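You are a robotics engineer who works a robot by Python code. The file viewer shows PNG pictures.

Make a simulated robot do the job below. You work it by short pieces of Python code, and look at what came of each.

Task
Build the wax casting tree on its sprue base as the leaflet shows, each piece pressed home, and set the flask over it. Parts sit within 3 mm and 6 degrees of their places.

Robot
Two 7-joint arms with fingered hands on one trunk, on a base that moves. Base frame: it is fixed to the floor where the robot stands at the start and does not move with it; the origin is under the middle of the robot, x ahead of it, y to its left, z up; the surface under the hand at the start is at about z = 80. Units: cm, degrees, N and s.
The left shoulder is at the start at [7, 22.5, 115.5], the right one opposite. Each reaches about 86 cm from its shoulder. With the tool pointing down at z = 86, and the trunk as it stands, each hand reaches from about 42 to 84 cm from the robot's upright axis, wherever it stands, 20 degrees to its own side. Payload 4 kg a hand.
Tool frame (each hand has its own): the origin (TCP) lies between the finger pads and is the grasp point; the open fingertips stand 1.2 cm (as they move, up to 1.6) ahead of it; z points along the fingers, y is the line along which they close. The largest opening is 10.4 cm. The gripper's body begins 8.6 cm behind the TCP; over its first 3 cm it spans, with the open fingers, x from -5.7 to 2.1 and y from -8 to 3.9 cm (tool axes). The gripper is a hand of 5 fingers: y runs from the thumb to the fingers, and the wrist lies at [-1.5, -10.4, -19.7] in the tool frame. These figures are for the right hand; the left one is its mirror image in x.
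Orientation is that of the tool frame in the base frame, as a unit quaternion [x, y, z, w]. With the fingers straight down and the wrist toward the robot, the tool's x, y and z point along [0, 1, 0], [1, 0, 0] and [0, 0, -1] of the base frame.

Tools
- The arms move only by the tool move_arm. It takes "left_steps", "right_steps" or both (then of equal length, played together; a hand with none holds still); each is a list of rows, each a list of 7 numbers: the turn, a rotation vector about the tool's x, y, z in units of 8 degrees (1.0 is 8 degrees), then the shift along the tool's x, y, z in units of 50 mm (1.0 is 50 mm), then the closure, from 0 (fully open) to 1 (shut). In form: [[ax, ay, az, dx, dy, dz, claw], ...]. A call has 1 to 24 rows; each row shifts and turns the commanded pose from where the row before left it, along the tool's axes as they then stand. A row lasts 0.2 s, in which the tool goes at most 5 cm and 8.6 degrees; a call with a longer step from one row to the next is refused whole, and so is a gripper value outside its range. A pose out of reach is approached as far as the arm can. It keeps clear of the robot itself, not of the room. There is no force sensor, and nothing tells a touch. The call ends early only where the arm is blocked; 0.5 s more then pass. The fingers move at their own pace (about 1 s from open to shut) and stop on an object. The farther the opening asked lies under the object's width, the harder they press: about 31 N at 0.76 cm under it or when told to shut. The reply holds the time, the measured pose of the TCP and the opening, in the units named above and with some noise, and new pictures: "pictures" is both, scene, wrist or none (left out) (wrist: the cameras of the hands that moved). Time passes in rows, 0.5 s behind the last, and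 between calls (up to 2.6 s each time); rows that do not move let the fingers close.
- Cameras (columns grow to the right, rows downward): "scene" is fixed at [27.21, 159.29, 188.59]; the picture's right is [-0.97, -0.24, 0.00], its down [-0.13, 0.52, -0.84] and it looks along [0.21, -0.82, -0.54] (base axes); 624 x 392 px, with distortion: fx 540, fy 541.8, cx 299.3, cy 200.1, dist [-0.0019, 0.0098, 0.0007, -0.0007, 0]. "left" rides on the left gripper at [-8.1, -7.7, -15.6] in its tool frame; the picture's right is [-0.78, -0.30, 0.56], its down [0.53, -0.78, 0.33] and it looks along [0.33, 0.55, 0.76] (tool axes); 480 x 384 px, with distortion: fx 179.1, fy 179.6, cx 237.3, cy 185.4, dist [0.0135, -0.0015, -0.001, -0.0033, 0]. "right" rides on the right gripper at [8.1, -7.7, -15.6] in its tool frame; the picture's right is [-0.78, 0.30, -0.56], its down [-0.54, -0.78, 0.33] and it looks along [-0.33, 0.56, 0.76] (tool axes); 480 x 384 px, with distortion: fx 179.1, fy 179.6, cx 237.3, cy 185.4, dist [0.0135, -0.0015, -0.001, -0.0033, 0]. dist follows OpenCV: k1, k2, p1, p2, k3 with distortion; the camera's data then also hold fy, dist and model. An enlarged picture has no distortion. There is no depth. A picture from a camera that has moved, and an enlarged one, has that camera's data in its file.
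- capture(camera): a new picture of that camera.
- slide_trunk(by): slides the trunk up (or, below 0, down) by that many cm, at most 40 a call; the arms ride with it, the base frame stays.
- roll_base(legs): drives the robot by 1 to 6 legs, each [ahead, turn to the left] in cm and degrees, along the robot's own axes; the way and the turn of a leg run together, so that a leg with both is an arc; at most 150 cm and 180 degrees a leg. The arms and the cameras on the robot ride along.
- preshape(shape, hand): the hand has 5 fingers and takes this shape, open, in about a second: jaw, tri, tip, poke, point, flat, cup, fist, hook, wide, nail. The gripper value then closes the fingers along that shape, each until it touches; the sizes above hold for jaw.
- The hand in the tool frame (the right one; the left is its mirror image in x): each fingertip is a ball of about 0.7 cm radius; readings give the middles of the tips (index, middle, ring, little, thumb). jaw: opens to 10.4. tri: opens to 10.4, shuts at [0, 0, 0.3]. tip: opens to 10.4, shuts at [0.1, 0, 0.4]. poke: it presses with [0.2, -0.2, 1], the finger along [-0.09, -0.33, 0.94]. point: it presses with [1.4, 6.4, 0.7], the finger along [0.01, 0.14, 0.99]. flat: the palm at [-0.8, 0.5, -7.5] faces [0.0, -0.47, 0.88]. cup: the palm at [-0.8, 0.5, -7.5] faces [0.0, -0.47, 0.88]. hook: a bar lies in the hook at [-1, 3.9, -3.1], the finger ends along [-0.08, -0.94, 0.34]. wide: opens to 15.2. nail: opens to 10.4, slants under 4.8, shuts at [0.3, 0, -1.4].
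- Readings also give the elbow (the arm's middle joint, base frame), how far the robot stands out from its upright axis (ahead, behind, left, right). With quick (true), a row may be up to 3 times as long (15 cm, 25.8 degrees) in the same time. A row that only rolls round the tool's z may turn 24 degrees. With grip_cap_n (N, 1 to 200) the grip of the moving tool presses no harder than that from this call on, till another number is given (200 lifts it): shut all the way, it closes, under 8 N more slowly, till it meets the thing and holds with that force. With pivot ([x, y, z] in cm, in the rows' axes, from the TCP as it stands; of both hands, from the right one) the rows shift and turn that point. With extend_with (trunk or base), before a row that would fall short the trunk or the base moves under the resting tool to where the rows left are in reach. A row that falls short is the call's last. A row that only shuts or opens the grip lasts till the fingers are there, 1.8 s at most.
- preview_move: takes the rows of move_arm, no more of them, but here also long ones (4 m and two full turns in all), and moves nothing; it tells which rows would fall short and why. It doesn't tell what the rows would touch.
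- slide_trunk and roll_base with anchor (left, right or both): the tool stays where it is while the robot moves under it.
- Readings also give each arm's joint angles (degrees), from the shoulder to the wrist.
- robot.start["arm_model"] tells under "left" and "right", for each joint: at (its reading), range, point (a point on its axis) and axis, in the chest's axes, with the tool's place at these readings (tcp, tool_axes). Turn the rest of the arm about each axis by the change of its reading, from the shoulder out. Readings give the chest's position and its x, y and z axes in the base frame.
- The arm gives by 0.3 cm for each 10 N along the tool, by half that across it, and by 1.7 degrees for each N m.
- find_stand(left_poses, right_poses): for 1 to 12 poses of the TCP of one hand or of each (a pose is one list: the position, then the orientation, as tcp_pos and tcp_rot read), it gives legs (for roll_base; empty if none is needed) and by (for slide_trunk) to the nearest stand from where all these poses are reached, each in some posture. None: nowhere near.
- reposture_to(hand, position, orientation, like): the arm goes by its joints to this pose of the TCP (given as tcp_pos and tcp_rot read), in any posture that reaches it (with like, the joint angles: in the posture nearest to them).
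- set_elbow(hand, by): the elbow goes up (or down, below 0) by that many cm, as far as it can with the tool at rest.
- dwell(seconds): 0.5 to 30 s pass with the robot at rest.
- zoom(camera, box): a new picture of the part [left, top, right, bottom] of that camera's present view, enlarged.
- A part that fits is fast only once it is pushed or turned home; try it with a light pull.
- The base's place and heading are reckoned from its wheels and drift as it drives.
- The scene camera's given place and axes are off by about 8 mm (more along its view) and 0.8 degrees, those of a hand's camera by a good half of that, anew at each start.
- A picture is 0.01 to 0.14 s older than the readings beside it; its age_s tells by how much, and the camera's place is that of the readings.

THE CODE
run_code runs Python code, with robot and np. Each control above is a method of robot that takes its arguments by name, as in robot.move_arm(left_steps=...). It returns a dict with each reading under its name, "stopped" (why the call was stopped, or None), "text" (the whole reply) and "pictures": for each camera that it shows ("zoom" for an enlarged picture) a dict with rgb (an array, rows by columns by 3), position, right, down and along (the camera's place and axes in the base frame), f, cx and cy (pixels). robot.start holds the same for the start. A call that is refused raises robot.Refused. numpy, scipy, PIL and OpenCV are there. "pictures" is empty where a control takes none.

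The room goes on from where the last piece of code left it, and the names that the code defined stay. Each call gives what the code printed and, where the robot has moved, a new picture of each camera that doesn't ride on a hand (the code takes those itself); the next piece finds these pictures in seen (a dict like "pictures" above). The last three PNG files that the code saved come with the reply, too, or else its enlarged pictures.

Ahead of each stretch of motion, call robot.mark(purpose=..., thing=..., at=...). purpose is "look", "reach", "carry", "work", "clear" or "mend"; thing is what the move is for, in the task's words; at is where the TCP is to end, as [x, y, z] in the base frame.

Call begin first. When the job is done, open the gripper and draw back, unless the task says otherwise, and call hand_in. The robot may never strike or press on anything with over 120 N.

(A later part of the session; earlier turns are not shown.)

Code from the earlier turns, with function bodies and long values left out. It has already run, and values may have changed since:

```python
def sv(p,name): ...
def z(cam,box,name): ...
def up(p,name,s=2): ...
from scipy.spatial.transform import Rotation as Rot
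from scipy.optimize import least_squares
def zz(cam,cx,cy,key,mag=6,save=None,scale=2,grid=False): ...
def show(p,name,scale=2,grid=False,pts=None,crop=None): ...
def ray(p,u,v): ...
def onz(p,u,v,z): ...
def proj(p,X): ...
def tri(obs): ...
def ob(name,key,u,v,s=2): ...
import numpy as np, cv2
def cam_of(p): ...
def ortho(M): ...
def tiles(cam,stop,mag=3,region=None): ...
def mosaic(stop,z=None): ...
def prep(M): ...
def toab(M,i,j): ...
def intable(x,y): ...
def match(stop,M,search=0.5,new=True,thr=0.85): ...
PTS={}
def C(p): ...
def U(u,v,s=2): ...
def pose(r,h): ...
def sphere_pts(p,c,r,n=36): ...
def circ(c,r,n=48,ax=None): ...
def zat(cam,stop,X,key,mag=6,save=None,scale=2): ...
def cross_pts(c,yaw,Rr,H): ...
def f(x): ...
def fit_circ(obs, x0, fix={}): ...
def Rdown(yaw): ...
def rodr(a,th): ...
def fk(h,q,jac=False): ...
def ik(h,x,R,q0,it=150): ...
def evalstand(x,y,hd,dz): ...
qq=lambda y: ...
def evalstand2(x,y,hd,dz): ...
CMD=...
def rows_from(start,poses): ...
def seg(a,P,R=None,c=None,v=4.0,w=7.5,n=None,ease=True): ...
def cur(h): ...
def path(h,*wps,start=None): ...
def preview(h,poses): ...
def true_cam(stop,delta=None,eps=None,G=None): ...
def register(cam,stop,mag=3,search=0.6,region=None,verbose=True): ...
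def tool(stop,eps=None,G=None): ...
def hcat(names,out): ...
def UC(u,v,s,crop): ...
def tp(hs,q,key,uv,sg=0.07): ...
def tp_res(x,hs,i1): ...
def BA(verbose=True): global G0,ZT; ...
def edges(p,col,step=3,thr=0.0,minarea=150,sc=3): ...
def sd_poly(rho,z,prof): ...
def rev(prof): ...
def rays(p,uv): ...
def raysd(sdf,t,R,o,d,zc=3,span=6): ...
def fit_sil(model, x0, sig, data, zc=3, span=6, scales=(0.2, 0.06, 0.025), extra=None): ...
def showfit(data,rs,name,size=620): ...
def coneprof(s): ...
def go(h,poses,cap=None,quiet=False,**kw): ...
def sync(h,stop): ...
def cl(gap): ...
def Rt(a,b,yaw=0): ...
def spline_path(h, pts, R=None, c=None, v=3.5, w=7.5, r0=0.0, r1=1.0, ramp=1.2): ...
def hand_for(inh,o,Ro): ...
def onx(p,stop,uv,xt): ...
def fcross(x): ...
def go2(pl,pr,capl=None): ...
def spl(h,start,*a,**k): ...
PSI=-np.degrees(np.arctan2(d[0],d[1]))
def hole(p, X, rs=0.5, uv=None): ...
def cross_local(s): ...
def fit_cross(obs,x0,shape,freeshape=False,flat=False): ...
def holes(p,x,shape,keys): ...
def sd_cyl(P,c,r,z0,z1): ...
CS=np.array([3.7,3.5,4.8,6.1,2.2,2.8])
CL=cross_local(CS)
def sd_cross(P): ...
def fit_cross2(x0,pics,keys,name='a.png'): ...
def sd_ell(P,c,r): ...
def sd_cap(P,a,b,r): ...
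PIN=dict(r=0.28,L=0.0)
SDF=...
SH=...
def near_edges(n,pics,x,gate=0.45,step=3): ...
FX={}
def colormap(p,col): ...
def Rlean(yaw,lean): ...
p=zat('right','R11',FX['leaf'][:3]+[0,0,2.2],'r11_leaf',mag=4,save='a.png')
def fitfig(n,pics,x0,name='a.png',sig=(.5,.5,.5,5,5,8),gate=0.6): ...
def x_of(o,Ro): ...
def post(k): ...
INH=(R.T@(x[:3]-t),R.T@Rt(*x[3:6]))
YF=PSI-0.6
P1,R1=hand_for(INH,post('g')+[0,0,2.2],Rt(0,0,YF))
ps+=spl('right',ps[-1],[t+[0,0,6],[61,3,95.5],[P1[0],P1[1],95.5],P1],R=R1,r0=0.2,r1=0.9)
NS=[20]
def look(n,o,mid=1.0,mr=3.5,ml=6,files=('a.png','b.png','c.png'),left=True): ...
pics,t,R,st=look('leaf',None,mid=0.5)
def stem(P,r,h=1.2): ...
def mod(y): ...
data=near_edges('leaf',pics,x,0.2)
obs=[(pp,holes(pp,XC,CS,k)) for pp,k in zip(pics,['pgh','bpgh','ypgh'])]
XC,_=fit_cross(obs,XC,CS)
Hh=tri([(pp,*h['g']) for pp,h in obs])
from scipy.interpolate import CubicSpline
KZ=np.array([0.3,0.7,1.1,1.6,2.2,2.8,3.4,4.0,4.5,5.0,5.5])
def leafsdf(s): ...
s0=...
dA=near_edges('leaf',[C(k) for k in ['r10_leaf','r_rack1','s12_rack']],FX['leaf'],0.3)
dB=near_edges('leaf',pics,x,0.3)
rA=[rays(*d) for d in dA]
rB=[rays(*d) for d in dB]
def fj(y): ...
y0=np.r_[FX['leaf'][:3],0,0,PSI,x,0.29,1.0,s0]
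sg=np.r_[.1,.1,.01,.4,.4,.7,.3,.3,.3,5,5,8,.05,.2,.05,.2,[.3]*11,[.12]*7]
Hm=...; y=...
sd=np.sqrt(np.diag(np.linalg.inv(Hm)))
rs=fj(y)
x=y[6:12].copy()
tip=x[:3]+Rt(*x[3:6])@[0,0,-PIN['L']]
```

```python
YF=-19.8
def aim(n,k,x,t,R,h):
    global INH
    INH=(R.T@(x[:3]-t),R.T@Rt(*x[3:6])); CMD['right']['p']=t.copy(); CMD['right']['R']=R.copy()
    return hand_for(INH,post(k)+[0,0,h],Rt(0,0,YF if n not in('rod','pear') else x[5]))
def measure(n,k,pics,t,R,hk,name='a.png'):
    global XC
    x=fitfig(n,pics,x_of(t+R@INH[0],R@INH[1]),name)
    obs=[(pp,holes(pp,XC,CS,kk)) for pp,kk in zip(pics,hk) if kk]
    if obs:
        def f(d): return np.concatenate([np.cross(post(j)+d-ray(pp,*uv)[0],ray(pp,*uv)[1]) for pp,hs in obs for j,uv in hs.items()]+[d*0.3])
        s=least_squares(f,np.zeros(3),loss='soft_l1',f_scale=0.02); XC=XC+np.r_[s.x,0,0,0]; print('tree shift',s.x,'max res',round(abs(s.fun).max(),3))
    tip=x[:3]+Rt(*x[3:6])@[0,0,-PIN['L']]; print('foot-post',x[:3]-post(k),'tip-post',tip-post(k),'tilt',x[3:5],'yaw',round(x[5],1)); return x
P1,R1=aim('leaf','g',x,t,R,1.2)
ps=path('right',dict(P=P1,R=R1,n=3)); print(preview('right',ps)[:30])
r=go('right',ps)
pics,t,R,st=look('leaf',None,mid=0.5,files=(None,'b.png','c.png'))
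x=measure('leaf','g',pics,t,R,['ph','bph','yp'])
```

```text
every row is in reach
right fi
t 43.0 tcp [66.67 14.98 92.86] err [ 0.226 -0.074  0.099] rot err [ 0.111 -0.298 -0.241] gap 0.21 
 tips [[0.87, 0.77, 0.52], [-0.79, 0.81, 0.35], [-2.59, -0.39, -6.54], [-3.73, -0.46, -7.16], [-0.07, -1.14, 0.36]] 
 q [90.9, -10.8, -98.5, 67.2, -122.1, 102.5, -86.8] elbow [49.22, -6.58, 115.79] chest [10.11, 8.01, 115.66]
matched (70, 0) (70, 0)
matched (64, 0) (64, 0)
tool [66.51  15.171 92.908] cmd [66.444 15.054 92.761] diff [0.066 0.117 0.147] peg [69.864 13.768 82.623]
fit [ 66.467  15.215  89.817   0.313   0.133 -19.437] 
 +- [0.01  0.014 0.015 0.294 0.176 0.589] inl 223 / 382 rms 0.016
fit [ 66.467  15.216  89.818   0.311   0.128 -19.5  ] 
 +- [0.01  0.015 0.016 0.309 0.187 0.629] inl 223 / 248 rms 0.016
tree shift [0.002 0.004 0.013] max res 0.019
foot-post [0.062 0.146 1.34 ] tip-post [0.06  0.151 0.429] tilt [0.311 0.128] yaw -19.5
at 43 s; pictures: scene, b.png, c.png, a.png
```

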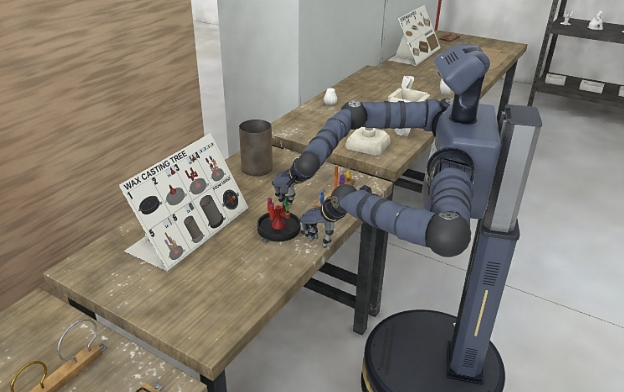

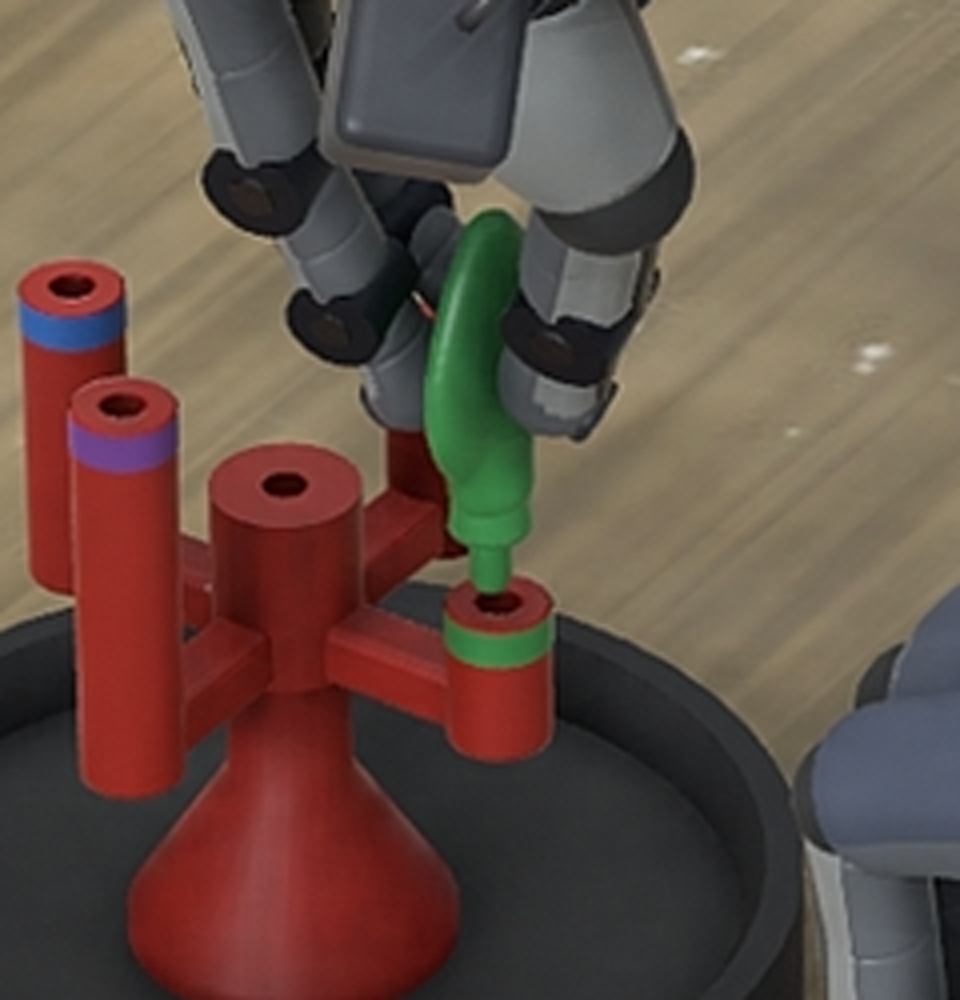

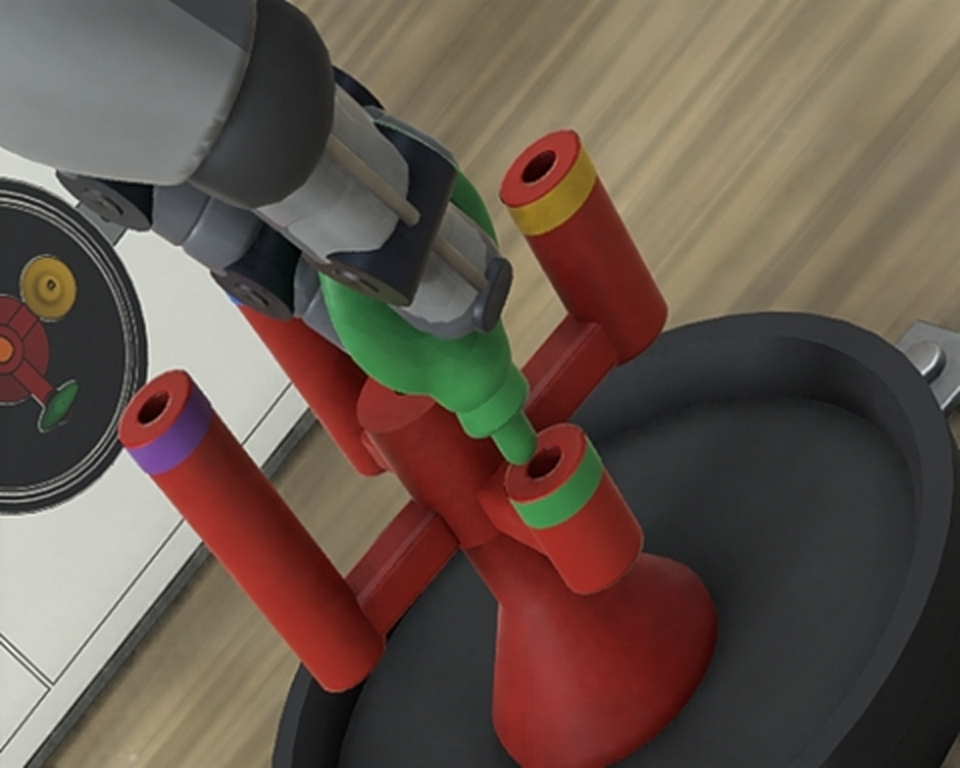

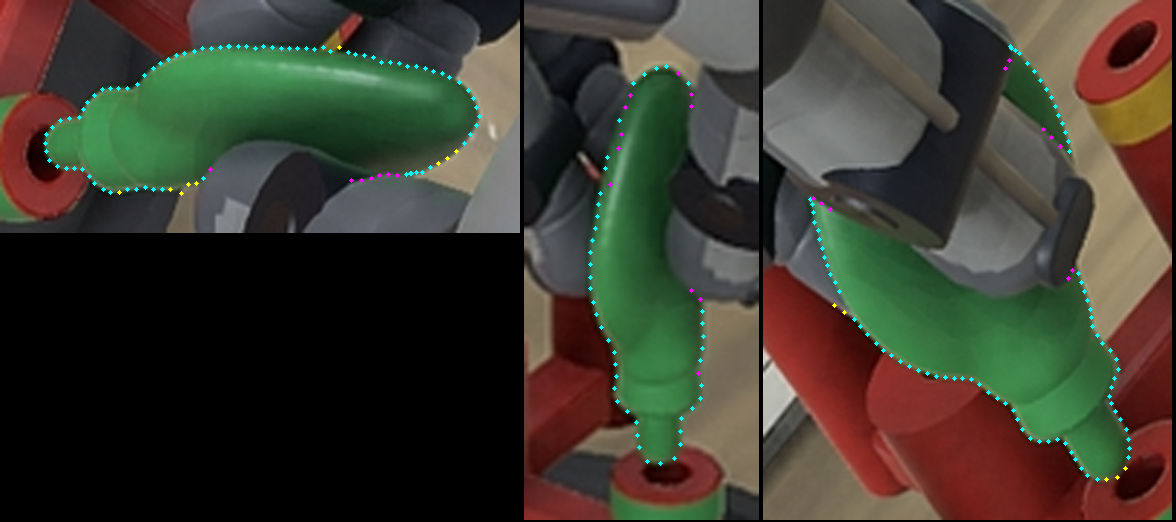

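```python
def insert(n,k,x,t,R,over=0.36,keepR=True):
    P1,R1=aim(n,k,x,t,R,PIN['L']+0.25); P2=P1-[0,0,PIN['L']+0.25]
    ps=path('right',dict(P=P1,R=R1,n=1),dict(P=P1,n=1),dict(P=P2,v=0.3),dict(P=P2-[0,0,over],n=2),dict(P=P2-[0,0,over],n=1))
    robot.mark(purpose="work",thing=NAME[n],at=[float(v) for v in P2]); go('right',ps); return P2
NAME=dict(leaf='green wax leaf',pear='yellow wax pear',fish='blue wax fish',cat='purple wax cat',rod='orange wax rod')
P2=insert('leaf','g',x,t,R)
pics,t,R,st=look('leaf',None,mid=1.0,files=(None,'b.png','c.png'))
x=measure('leaf','g',pics,t,R,['ph','bph','yp'])
```

```text
t 44.9 tcp [66.48 15.   91.46] err [ 0.039 -0.041  0.251] rot err [0.286 0.018 0.143] gap 0.2 
 tips [[0.87, 0.77, 0.52], [-0.77, 0.68, 0.44], [-2.59, -0.39, -6.54], [-3.73, -0.46, -7.16], [-0.07, -1.14, 0.36]] 
 q [88.1, -10.6, -96.9, 67.1, -125.8, 103.3, -87.2] elbow [49.02, -6.72, 114.11] chest [9.95, 8.07, 115.36]
matched (66, 0) (66, 0)
matched (62, 0) (62, 1)
tool [66.424 15.053 91.465] cmd [66.441 15.041 91.209] diff [-0.017  0.012  0.257] peg [69.859 13.77  82.627]
fit [ 66.358  15.094  88.427   0.328   0.41  -20.044] 
 +- [0.006 0.004 0.015 0.253 0.162 0.596] inl 200 / 387 rms 0.018
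fit [ 66.361  15.09   88.435   0.221   0.337 -20.105] 
 +- [0.013 0.019 0.017 0.381 0.224 0.63 ] inl 198 / 313 rms 0.017
tree shift [-0.032  0.017  0.009] max res 0.079
foot-post [-0.011  0.003 -0.054] tip-post [-0.017  0.006 -0.965] tilt [0.221 0.337] yaw -20.1
at 45 s; pictures: scene, b.png, c.png, a.png
```

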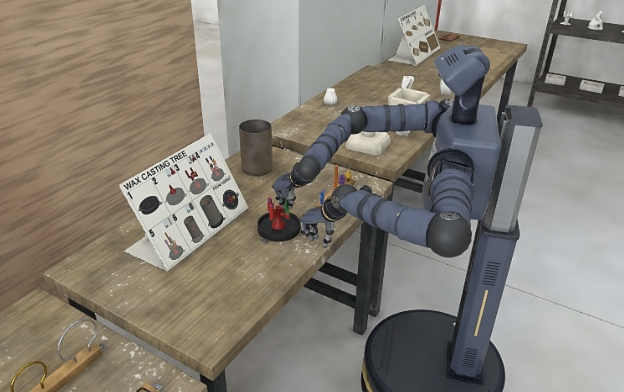

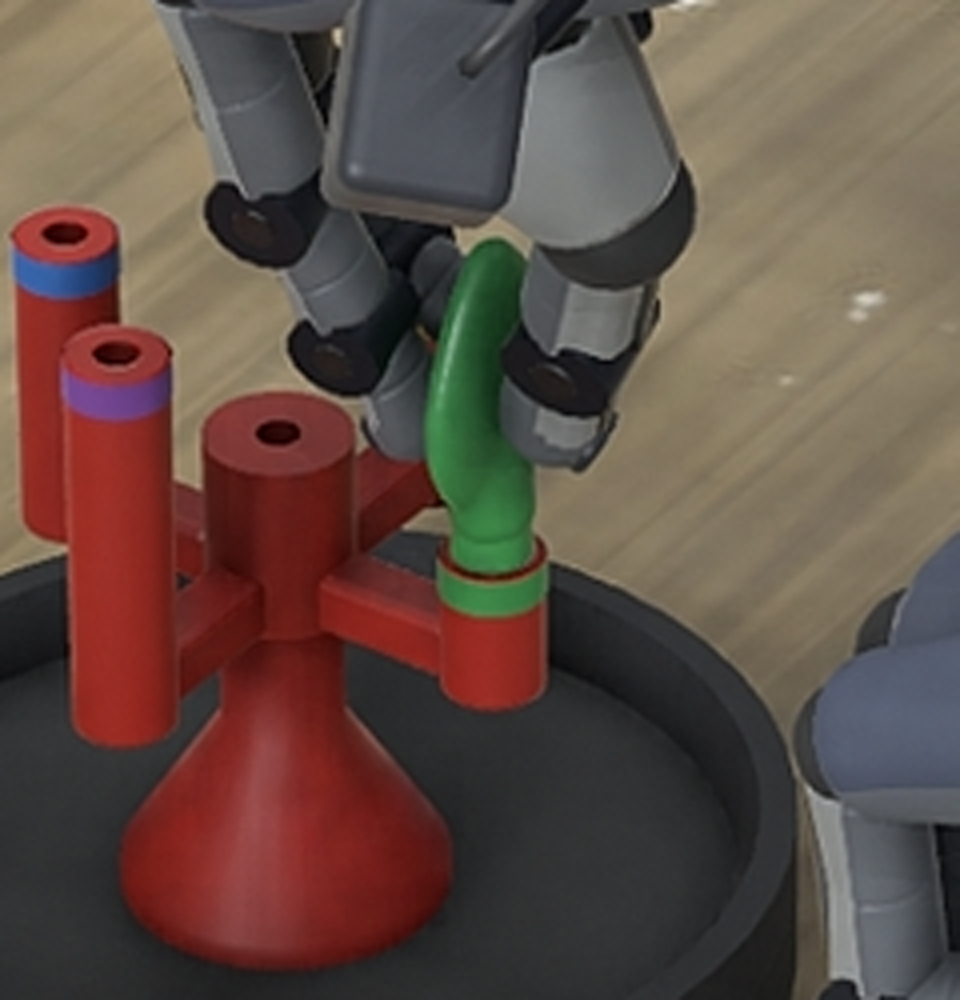

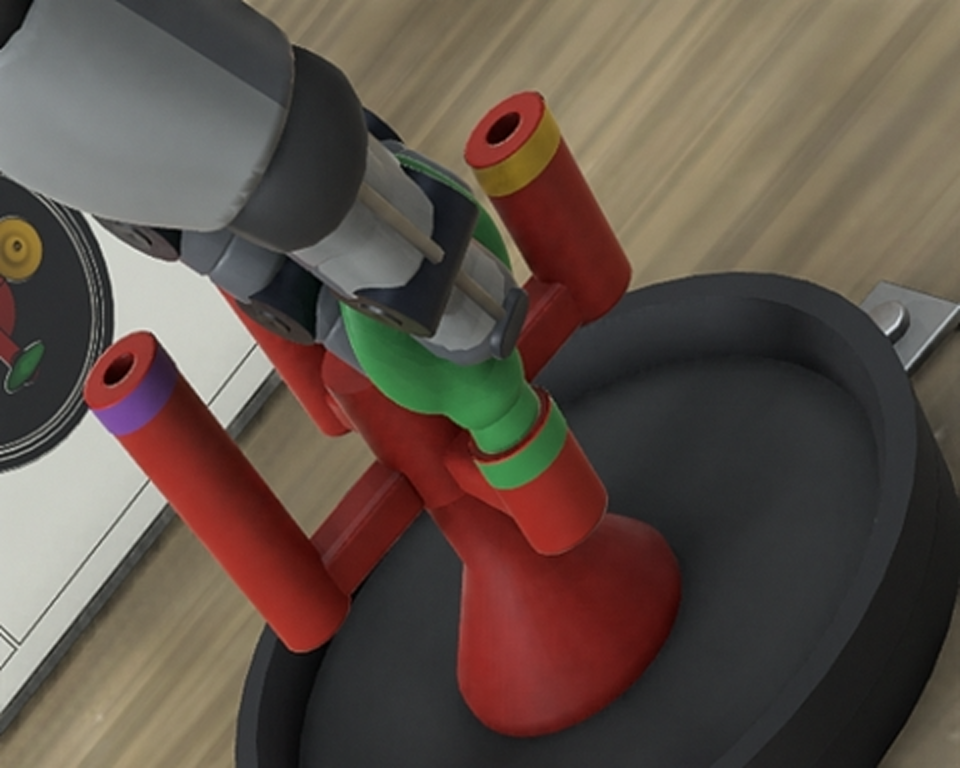

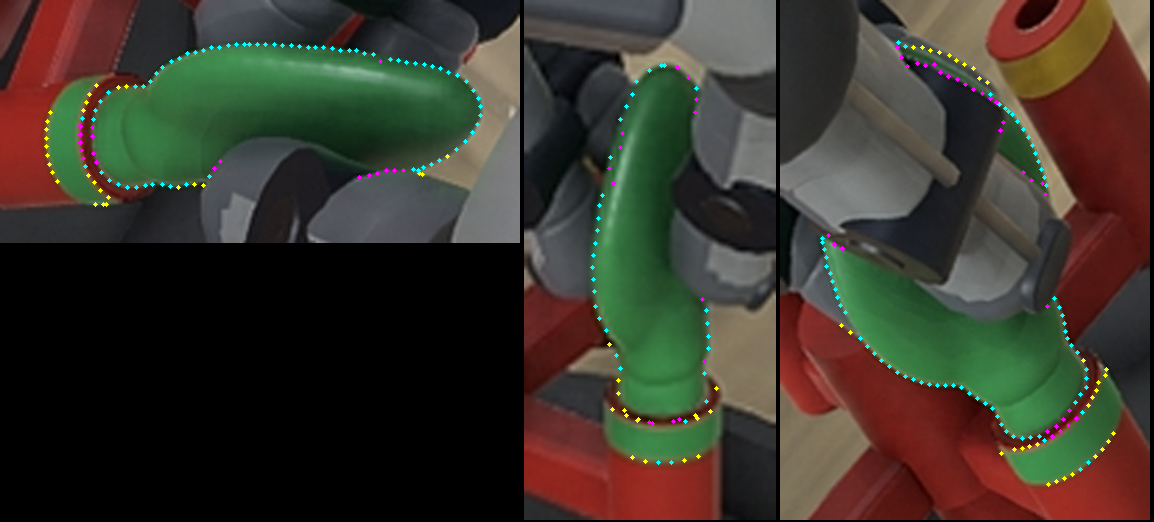

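```python
r=go('right',path('right',dict(P=P2+[0,0,0.19],n=2),dict(P=P2+[0,0,0.19],n=1)),quiet=True)
pics,t,R,st=look('leaf',None,mid=1.0,files=(None,'b.png',None))
x=measure('leaf','g',pics,t,R,['ph','bph','yp'])
obs=[(pp,holes(pp,XC,CS,k)) for pp,k in zip(pics,['ph','bph','yp'])]; XC,_=fit_cross(obs,XC,CS); print(x[:3]-post('g'))
```

```text
matched (68, 0) (68, 0)
matched (63, 0) (63, 2)
tool [66.44  15.057 91.561] cmd [66.441 15.041 91.759] diff [-0.001  0.016 -0.198] peg [69.859 13.773 82.629]
fit [ 66.375  15.08   88.439  -0.144   0.718 -19.689] 
 +- [0.012 0.018 0.015 0.332 0.207 0.598] inl 222 / 385 rms 0.019
fit [ 66.374  15.075  88.439  -0.202   0.736 -19.754] 
 +- [0.013 0.019 0.017 0.369 0.229 0.633] inl 222 / 315 rms 0.019
tree shift [0.026 0.003 0.002] max res 0.05
foot-post [-0.024 -0.014 -0.051] tip-post [-0.036 -0.017 -0.962] tilt [-0.202  0.736] yaw -19.8
cross [ 69.832  13.757  86.289  -0.122   0.415 -20.732   3.7     3.5     4.8     6.1     2.2     2.8  ] 
 +- [0.019 0.021 0.014 0.132 0.219 0.17 ] max res 0.038
[-0.013  0.004 -0.072]
at 46 s; pictures: scene, b.png, a.png
```

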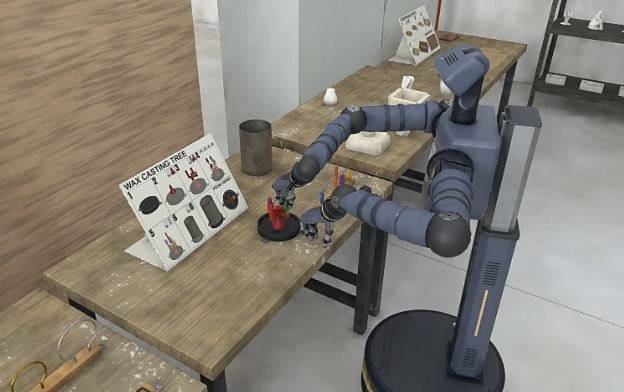

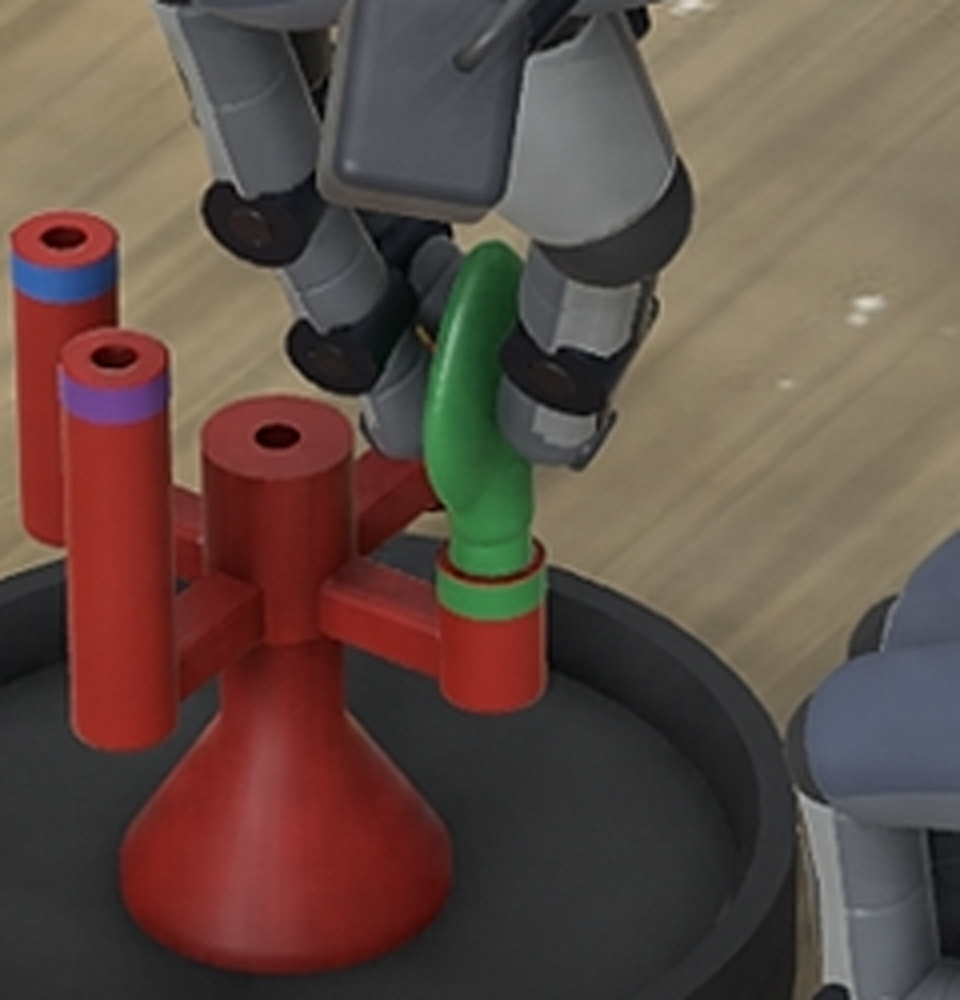

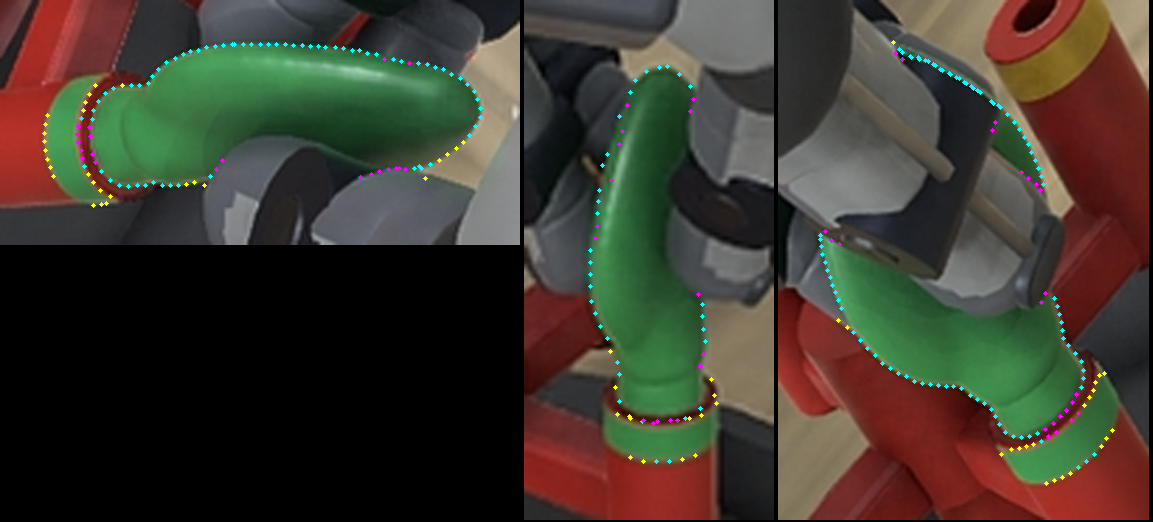

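```python
DONE={'leaf':x.copy()}
def release(n,P2,gap):
    robot.mark(purpose="clear",thing=NAME[n],at=[float(P2[0]),float(P2[1]),float(P2[2]+5)])
    r=go('right',path('right',dict(P=P2,c=cl(gap),n=1),dict(P=P2,n=1)),quiet=True); print('gap',r['right_finger_gap'])
def pre(n,zc,Rg,via,gap,h=4.6):
    G=FX[n][:3]+[0,0,zc]-Rg@[0,0,0.38]
    ps=spline_path('right',via+[G+[0,0,h+2.5],G+[0,0,h]],R=Rg,c=cl(gap),r0=0.15,r1=0.8); ps+=[ps[-1]]
    tx=preview('right',ps); print(len(ps),tx[:200])
    return G,ps,tx.startswith('every row')
release('leaf',P2,2.6)
Rg=Rdown(PSI); G,ps,ok=pre('pear',2.1,Rg,[P2+[0,0,5],[62,-6,97],[56,-19,95.5]],4.4)
if ok:
    robot.mark(purpose="reach",thing=NAME['pear'],at=[float(v) for v in G]); r=go('right',ps)
    register('right','R30',search=0.6); sync('right','R30')
    p=zat('right','R30',FX['pear'][:3]+[0,0,4],'r30_pear',mag=3,save='a.png'); q=zat('scene','S0',FX['pear'][:3]+[0,0,5],'s30_rack',save='b.png')
```

```text
gap 1.79
17 every row is in reach
right fingertips at the last pose, as now bent (base frame): [[53.5, -21.2, 88.7], [52.9, -22.7, 88.7], [50.2, -23.5, 95.4], [49.6, -24.6, 96.0], [49.5, -20.6, 88.8]]
t 50.5 tcp [ 51.43 -21.35  89.25] err [ 0.006 -0.199 -0.017] rot err [0.    0.    0.081] gap 4.35 
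 tips [[0.87, 2.9, 0.34], [-0.94, 2.93, 0.4], [-2.53, -0.71, -5.44], [-3.63, -0.8, -6.19], [-0.01, -2.93, 0.29]] 
 q [92.7, 75.6, -109.6, 140.4, -140.6, 77.7, -87.6] elbow [26.91, -46.17, 115.24] chest [10.2, 8.04, 115.62]
ZT 80.07 +- 0.035 G [ 0.077  0.11  -0.15 ] 155 features; peg [69.861 13.768 82.621]
R30 57 med 0.23 [-0.046 -0.067 -0.067  0.001 -0.038  0.045]
matched (57, 0) (57, 0)
seen tool [ 51.353 -21.168  89.239] minus cmd [-0.071 -0.017 -0.028] rot [-0.001 -0.019  0.073]
at 51 s; pictures: scene, a.png, b.png
```

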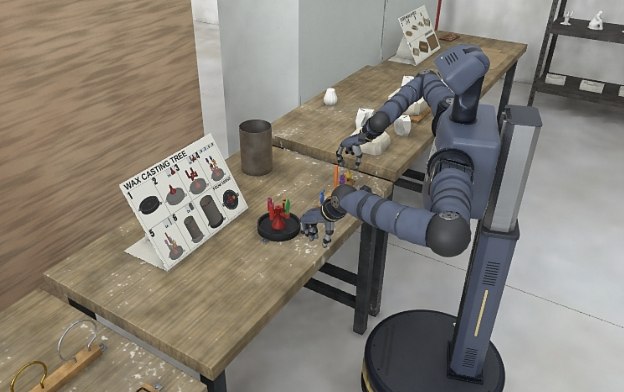

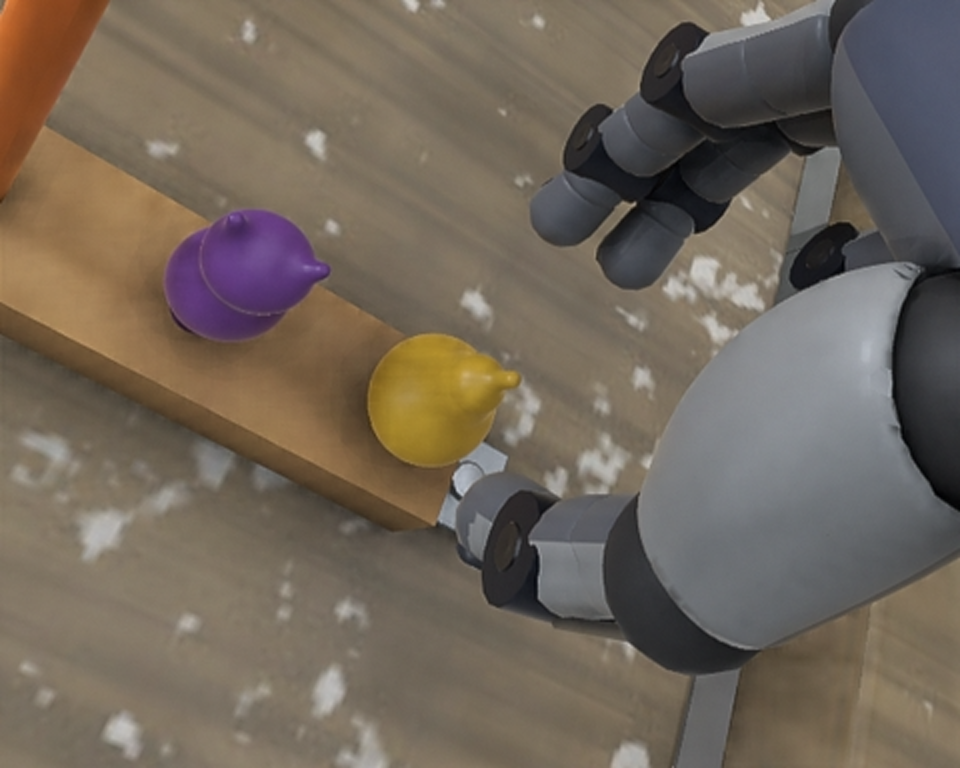

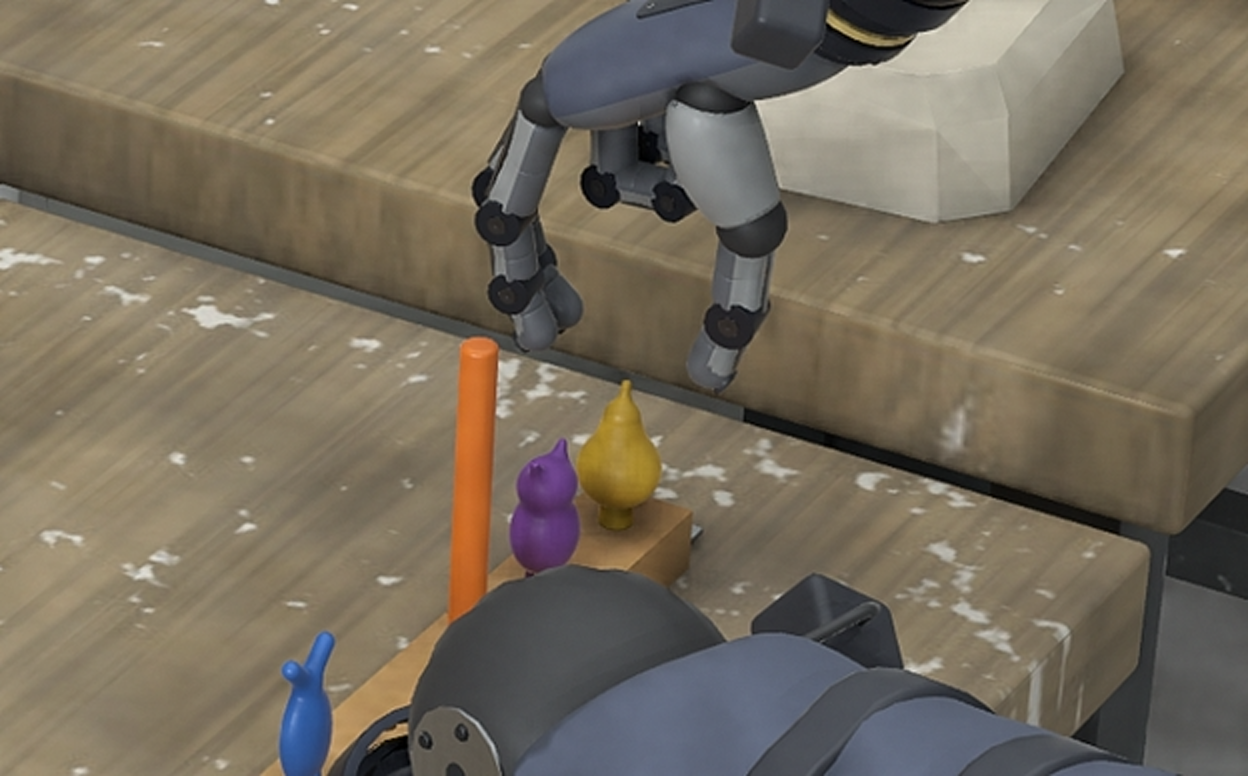

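```python
PL=dict(PIN); PIN['L']=0
for n,keys,nm in [('pear',['r30_pear','r_rack2','s30_rack','r10_leaf'],'t1.png'),('cat',['r30_pear','r_rack2','s12_rack'],'t2.png')]:
    data=near_edges(n,[C(k) for k in keys],FX[n],0.3); print(n); FX[n][2]=np.mean([PTS[k][2] for k in('rNL','rFL','rNR')])
    x,rs=fit_sil(lambda x:(SDF[n](x[6:]),x[:3],Rt(*x[3:6])),np.r_[FX[n],SH[n]],np.r_[.3,.3,0,1,1,5 if n=='cat' else 0,[.2]*len(SH[n])],data,2.5,5,scales=(0.1,0.04))
    FX[n]=x[:6].copy(); SH[n]=x[6:].copy(); showfit(data,rs,nm,270)
hcat(['t1.png','t2.png'],'b.png'); PIN.update(PL)
def grasp(n,zc,Rg,cap,stop,mag=4):
    global INH
    G=FX[n][:3]+[0,0,zc]-Rg@[0,0,0.38]
    ps=path('right',dict(P=G+[0,0,CMD['right']['p'][2]-G[2]-1.2],R=Rg,n=1),dict(P=G,v=1.2),dict(P=G,n=1),dict(P=G,c=1.0,n=1))
    r=go('right',ps,cap=cap); register('right',stop,search=0.5,verbose=False); t,R=tool(stop); print('tool',t,'diff',t-G)
    p=zat('right',stop,FX[n][:3]+[0,0,zc],stop+n,mag=mag,save='a.png'); q=zat('scene','S0',FX[n][:3]+[0,0,zc],stop+n+'s')
    L=PIN['L']; PIN['L']=0; x=fitfig(n,[p,q],FX[n],'c.png',sig=(.1,.1,.05,3,3,8),gate=0.4); PIN['L']=L
    INH=(R.T@(x[:3]-t),R.T@Rt(*x[3:6])); print('in hand',INH[0]); return x,t,R
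x,t,R=grasp('pear',SH['pear'][1]+0.03,Rdown(PSI),15,'R31')
```

```text
pear
fit [ 51.437 -21.156  82.2    -0.17    0.099 -19.045   0.552   2.066   1.403   1.272   3.329   0.707   1.379   5.047  -0.182] 
 +- [0.013 0.026 0.    0.651 0.297 0.    0.02  0.02  0.005 0.032 0.129 0.026 0.139 0.048 0.051] inl 230 / 256 rms 0.017
cat
fit [ 53.082 -16.419  82.2    -0.051  -0.176 -18.765   0.538   2.136   1.088   1.219   1.471   3.839   0.943   1.095   0.925   4.917   0.865] 
 +- [0.015 0.029 0.    0.57  0.327 1.797 0.017 0.03  0.01  0.014 0.017 0.044 0.018 0.018 0.069 0.052 0.035] inl 191 / 198 rms 0.013
t 53.2 tcp [ 51.46 -21.26  84.61] err [ 0.023 -0.104 -0.066] rot err [0.    0.    0.081] gap 1.82 
 tips [[0.94, 1.45, 0.41], [-0.94, 1.42, 0.28], [-2.52, -0.67, -5.69], [-3.57, -0.75, -6.31], [-0.02, -1.98, 0.34]] 
 q [89.0, 73.1, -116.0, 137.5, -149.5, 73.7, -82.1] elbow [27.72, -45.65, 114.71] chest [10.01, 8.03, 115.49]
matched (47, 0) (50, 0)
tool [ 51.372 -21.174  84.626] diff [-0.066 -0.017 -0.05 ]
fit [ 51.396 -21.161  82.225  -0.726  -3.662 -19.045] 
 +- [0.017 0.026 0.025 0.474 0.298 0.   ] inl 123 / 182 rms 0.019
fit [ 51.39  -21.155  82.233  -0.725  -3.617 -19.045] 
 +- [0.018 0.026 0.026 0.495 0.308 0.   ] inl 123 / 157 rms 0.018
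in hand [0.023 0.012 2.393]
at 53 s; pictures: scene, b.png, a.png, c.png
```

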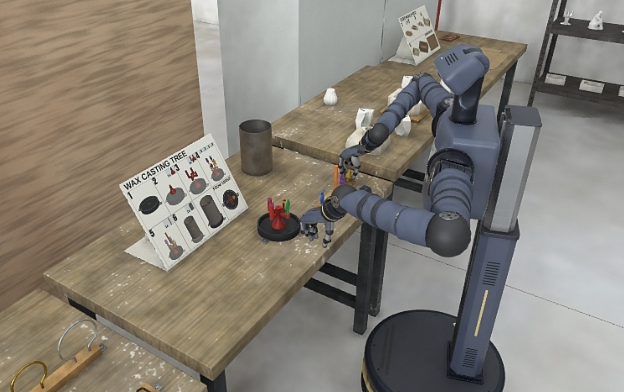

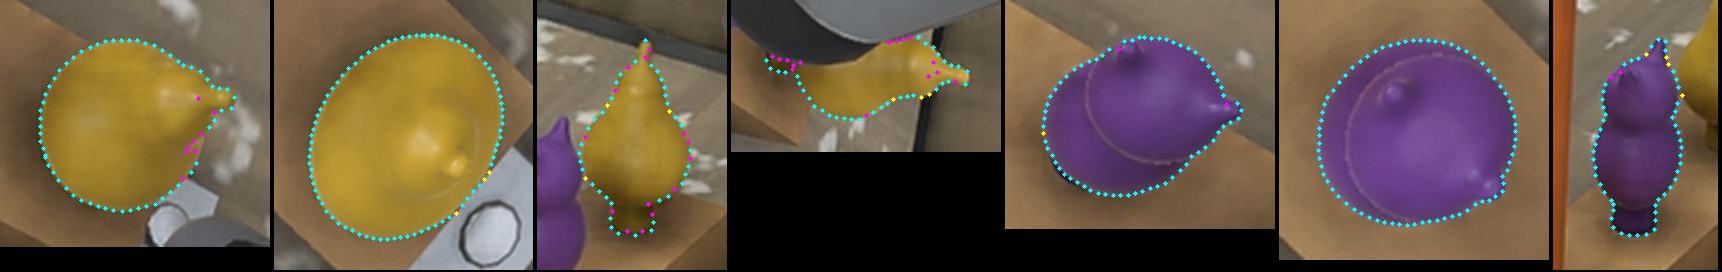

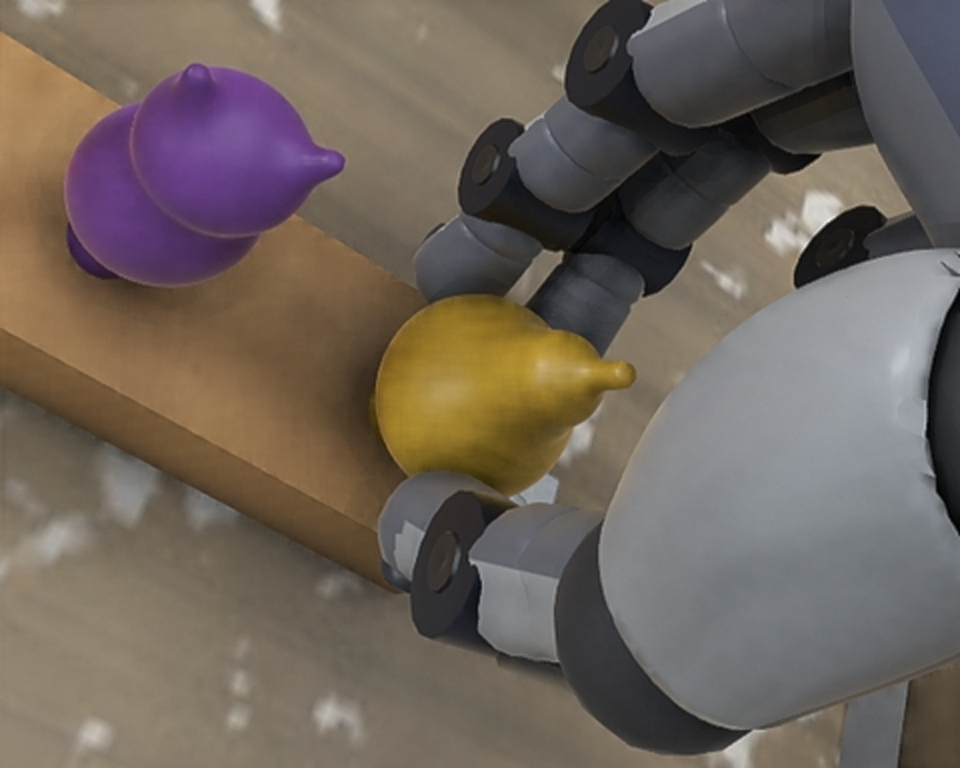

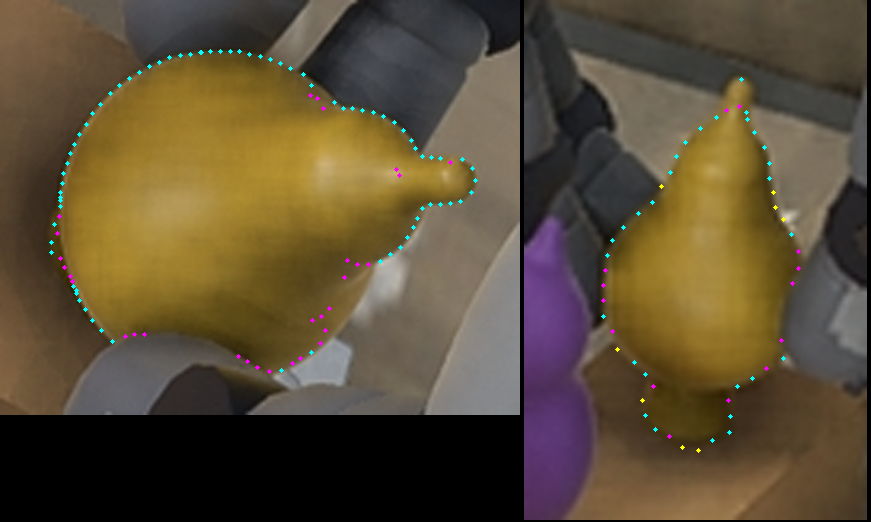

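```python
def carry(n,k,x,t,R,via,h=1.7,nudge=np.zeros(3),ztop=None):
    P1,R1=hand_for(INH,post(k)+[0,0,h],Rt(0,0,YF))
    c0=CMD['right']['p'].copy()
    ps=path('right',dict(P=c0+nudge+[0,0,0.5],n=1),dict(P=c0+nudge+[0,0,1.5],n=1))
    ps+=spl('right',ps[-1],via+[[P1[0],P1[1],ztop or P1[2]+2],P1],R=R1,r0=0.15,r1=0.9); ps+=[ps[-1]]
    tx=preview('right',ps); print(len(ps),tx[:22],P1)
    assert tx.startswith('every row'),tx
    robot.mark(purpose="carry",thing=NAME[n],at=[float(P1[0]),float(P1[1]),float(P1[2]-h)]); go('right',ps)
carry('pear','y',x,t,R,[t+[0.2,0,4],[59,-21,94],[66,-4,96.5]],nudge=R@[0,0.06,0])
pics,t,R,st=look('pear',None,mid=0.5,files=('c.png','b.png',None))
x=measure('pear','y',pics,t,R,['pbh','bph','p'])
```

```text
18 every row is in reach
 [68.679 10.254 93.895]
t 57.3 tcp [68.8  10.2  93.71] err [ 0.121 -0.054 -0.185] rot err [-0.1   -0.188  0.261] gap 1.66 
 tips [[0.96, 1.51, 0.37], [-0.94, 1.42, 0.28], [-2.52, -0.44, -6.55], [-3.69, -0.56, -7.13], [0.04, -1.86, 0.39]] 
 q [95.8, 7.6, -100.4, 84.2, -116.8, 85.5, -81.4] elbow [49.9, -17.26, 118.57] chest [10.06, 8.06, 115.59]
matched (57, 0) (56, 0)
matched (66, 0) (66, 0)
tool [68.733 10.223 93.791] cmd [68.679 10.254 93.895] diff [ 0.054 -0.031 -0.104] peg [69.864 13.773 82.632]
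fit [ 68.678  10.164  91.362  -2.037   0.39  -19.698] 
 +- [0.012 0.016 0.014 0.3   0.222 0.   ] inl 212 / 365 rms 0.02
fit [ 68.678  10.162  91.365  -2.07    0.372 -19.698] 
 +- [0.013 0.016 0.015 0.313 0.233 0.   ] inl 212 / 279 rms 0.021
tree shift [ 0.005 -0.015 -0.01 ] max res 0.017
foot-post [ 0.126 -0.127  1.57 ] tip-post [ 0.12  -0.16   0.659] tilt [-2.07   0.372] yaw -19.7
at 57 s; pictures: scene, c.png, b.png, a.png
```

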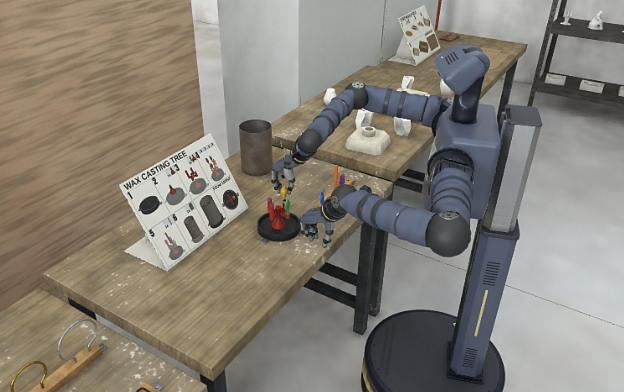

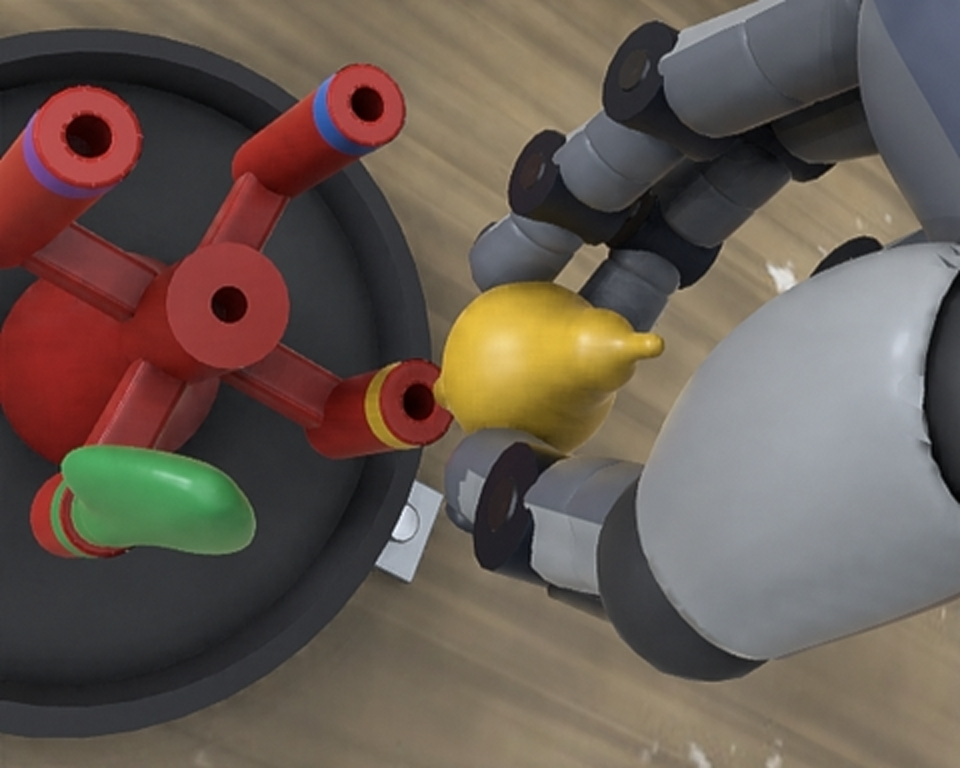

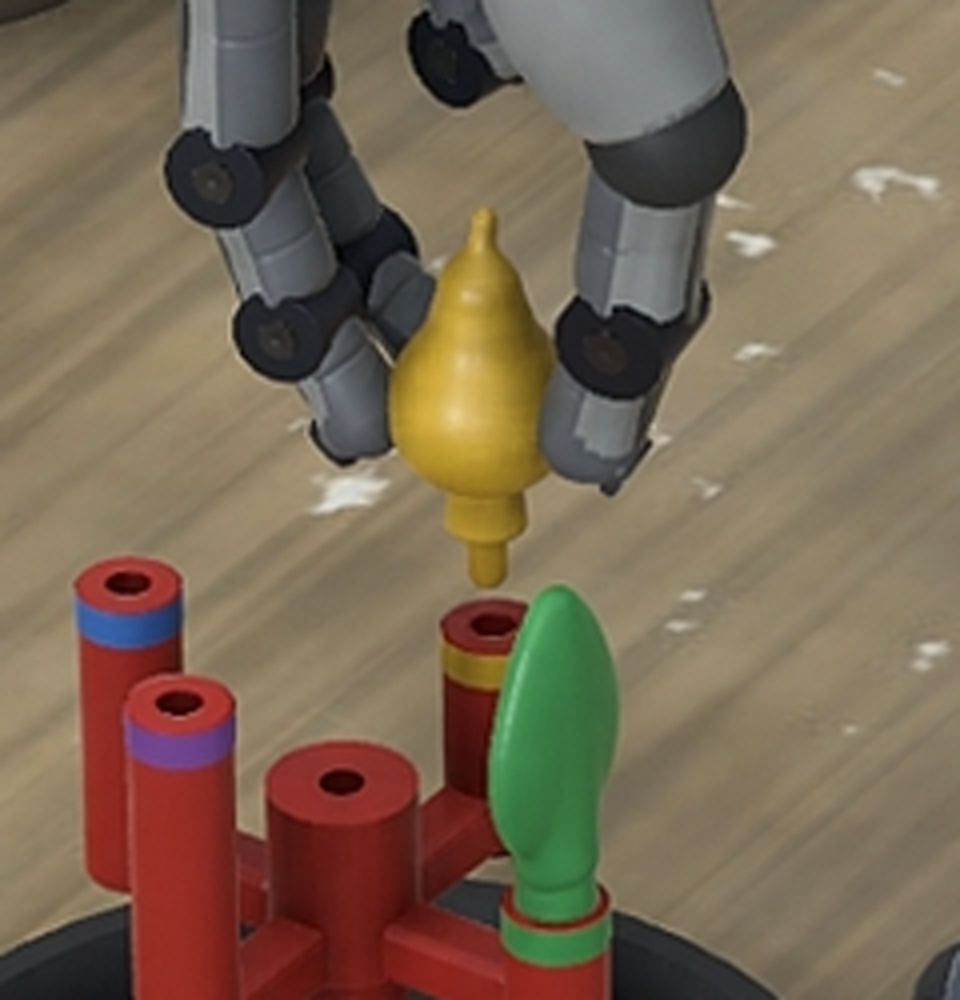

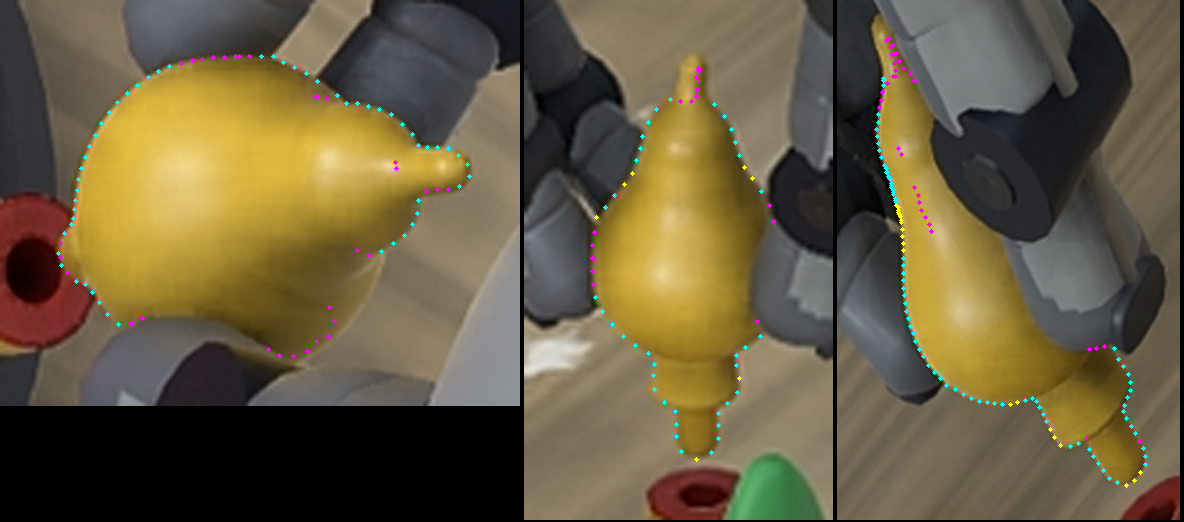

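```python
obs=[(pp,holes(pp,XC,CS,k)) for pp,k in zip(pics,['pbh','bph','py'])]; XC,_=fit_cross(obs,XC,CS)
P1,R1=aim('pear','y',x,t,R,PIN['L']+0.3)
r=go('right',path('right',dict(P=P1,R=R1,n=2)),quiet=True)
pics,t,R,st=look('pear',None,mid=0.5,files=(None,'b.png','c.png'))
x=measure('pear','y',pics,t,R,['pbh','bph','p'])
```

```text
cross [ 69.872  13.752  86.267  -0.041  -0.016 -20.649   3.7     3.5     4.8     6.1     2.2     2.8  ] 
 +- [0.017 0.014 0.011 0.133 0.206 0.143] max res 0.017
matched (58, 0) (56, 1)
matched (64, 0) (63, 1)
tool [68.585 10.305 93.359] cmd [68.605 10.266 93.406] diff [-0.02   0.04  -0.047] peg [69.861 13.773 82.633]
fit [ 68.502  10.379  90.933   0.739   0.663 -19.725] 
 +- [0.013 0.016 0.013 0.31  0.236 0.   ] inl 212 / 406 rms 0.021
fit [ 68.503  10.377  90.932   0.724   0.649 -19.725] 
 +- [0.013 0.017 0.014 0.333 0.245 0.   ] inl 211 / 280 rms 0.021
tree shift [-0.01  -0.001  0.009] max res 0.018
foot-post [-0.053  0.085  1.154] tip-post [-0.064  0.097  0.243] tilt [0.724 0.649] yaw -19.7
at 58 s; pictures: scene, b.png, c.png, a.png
```

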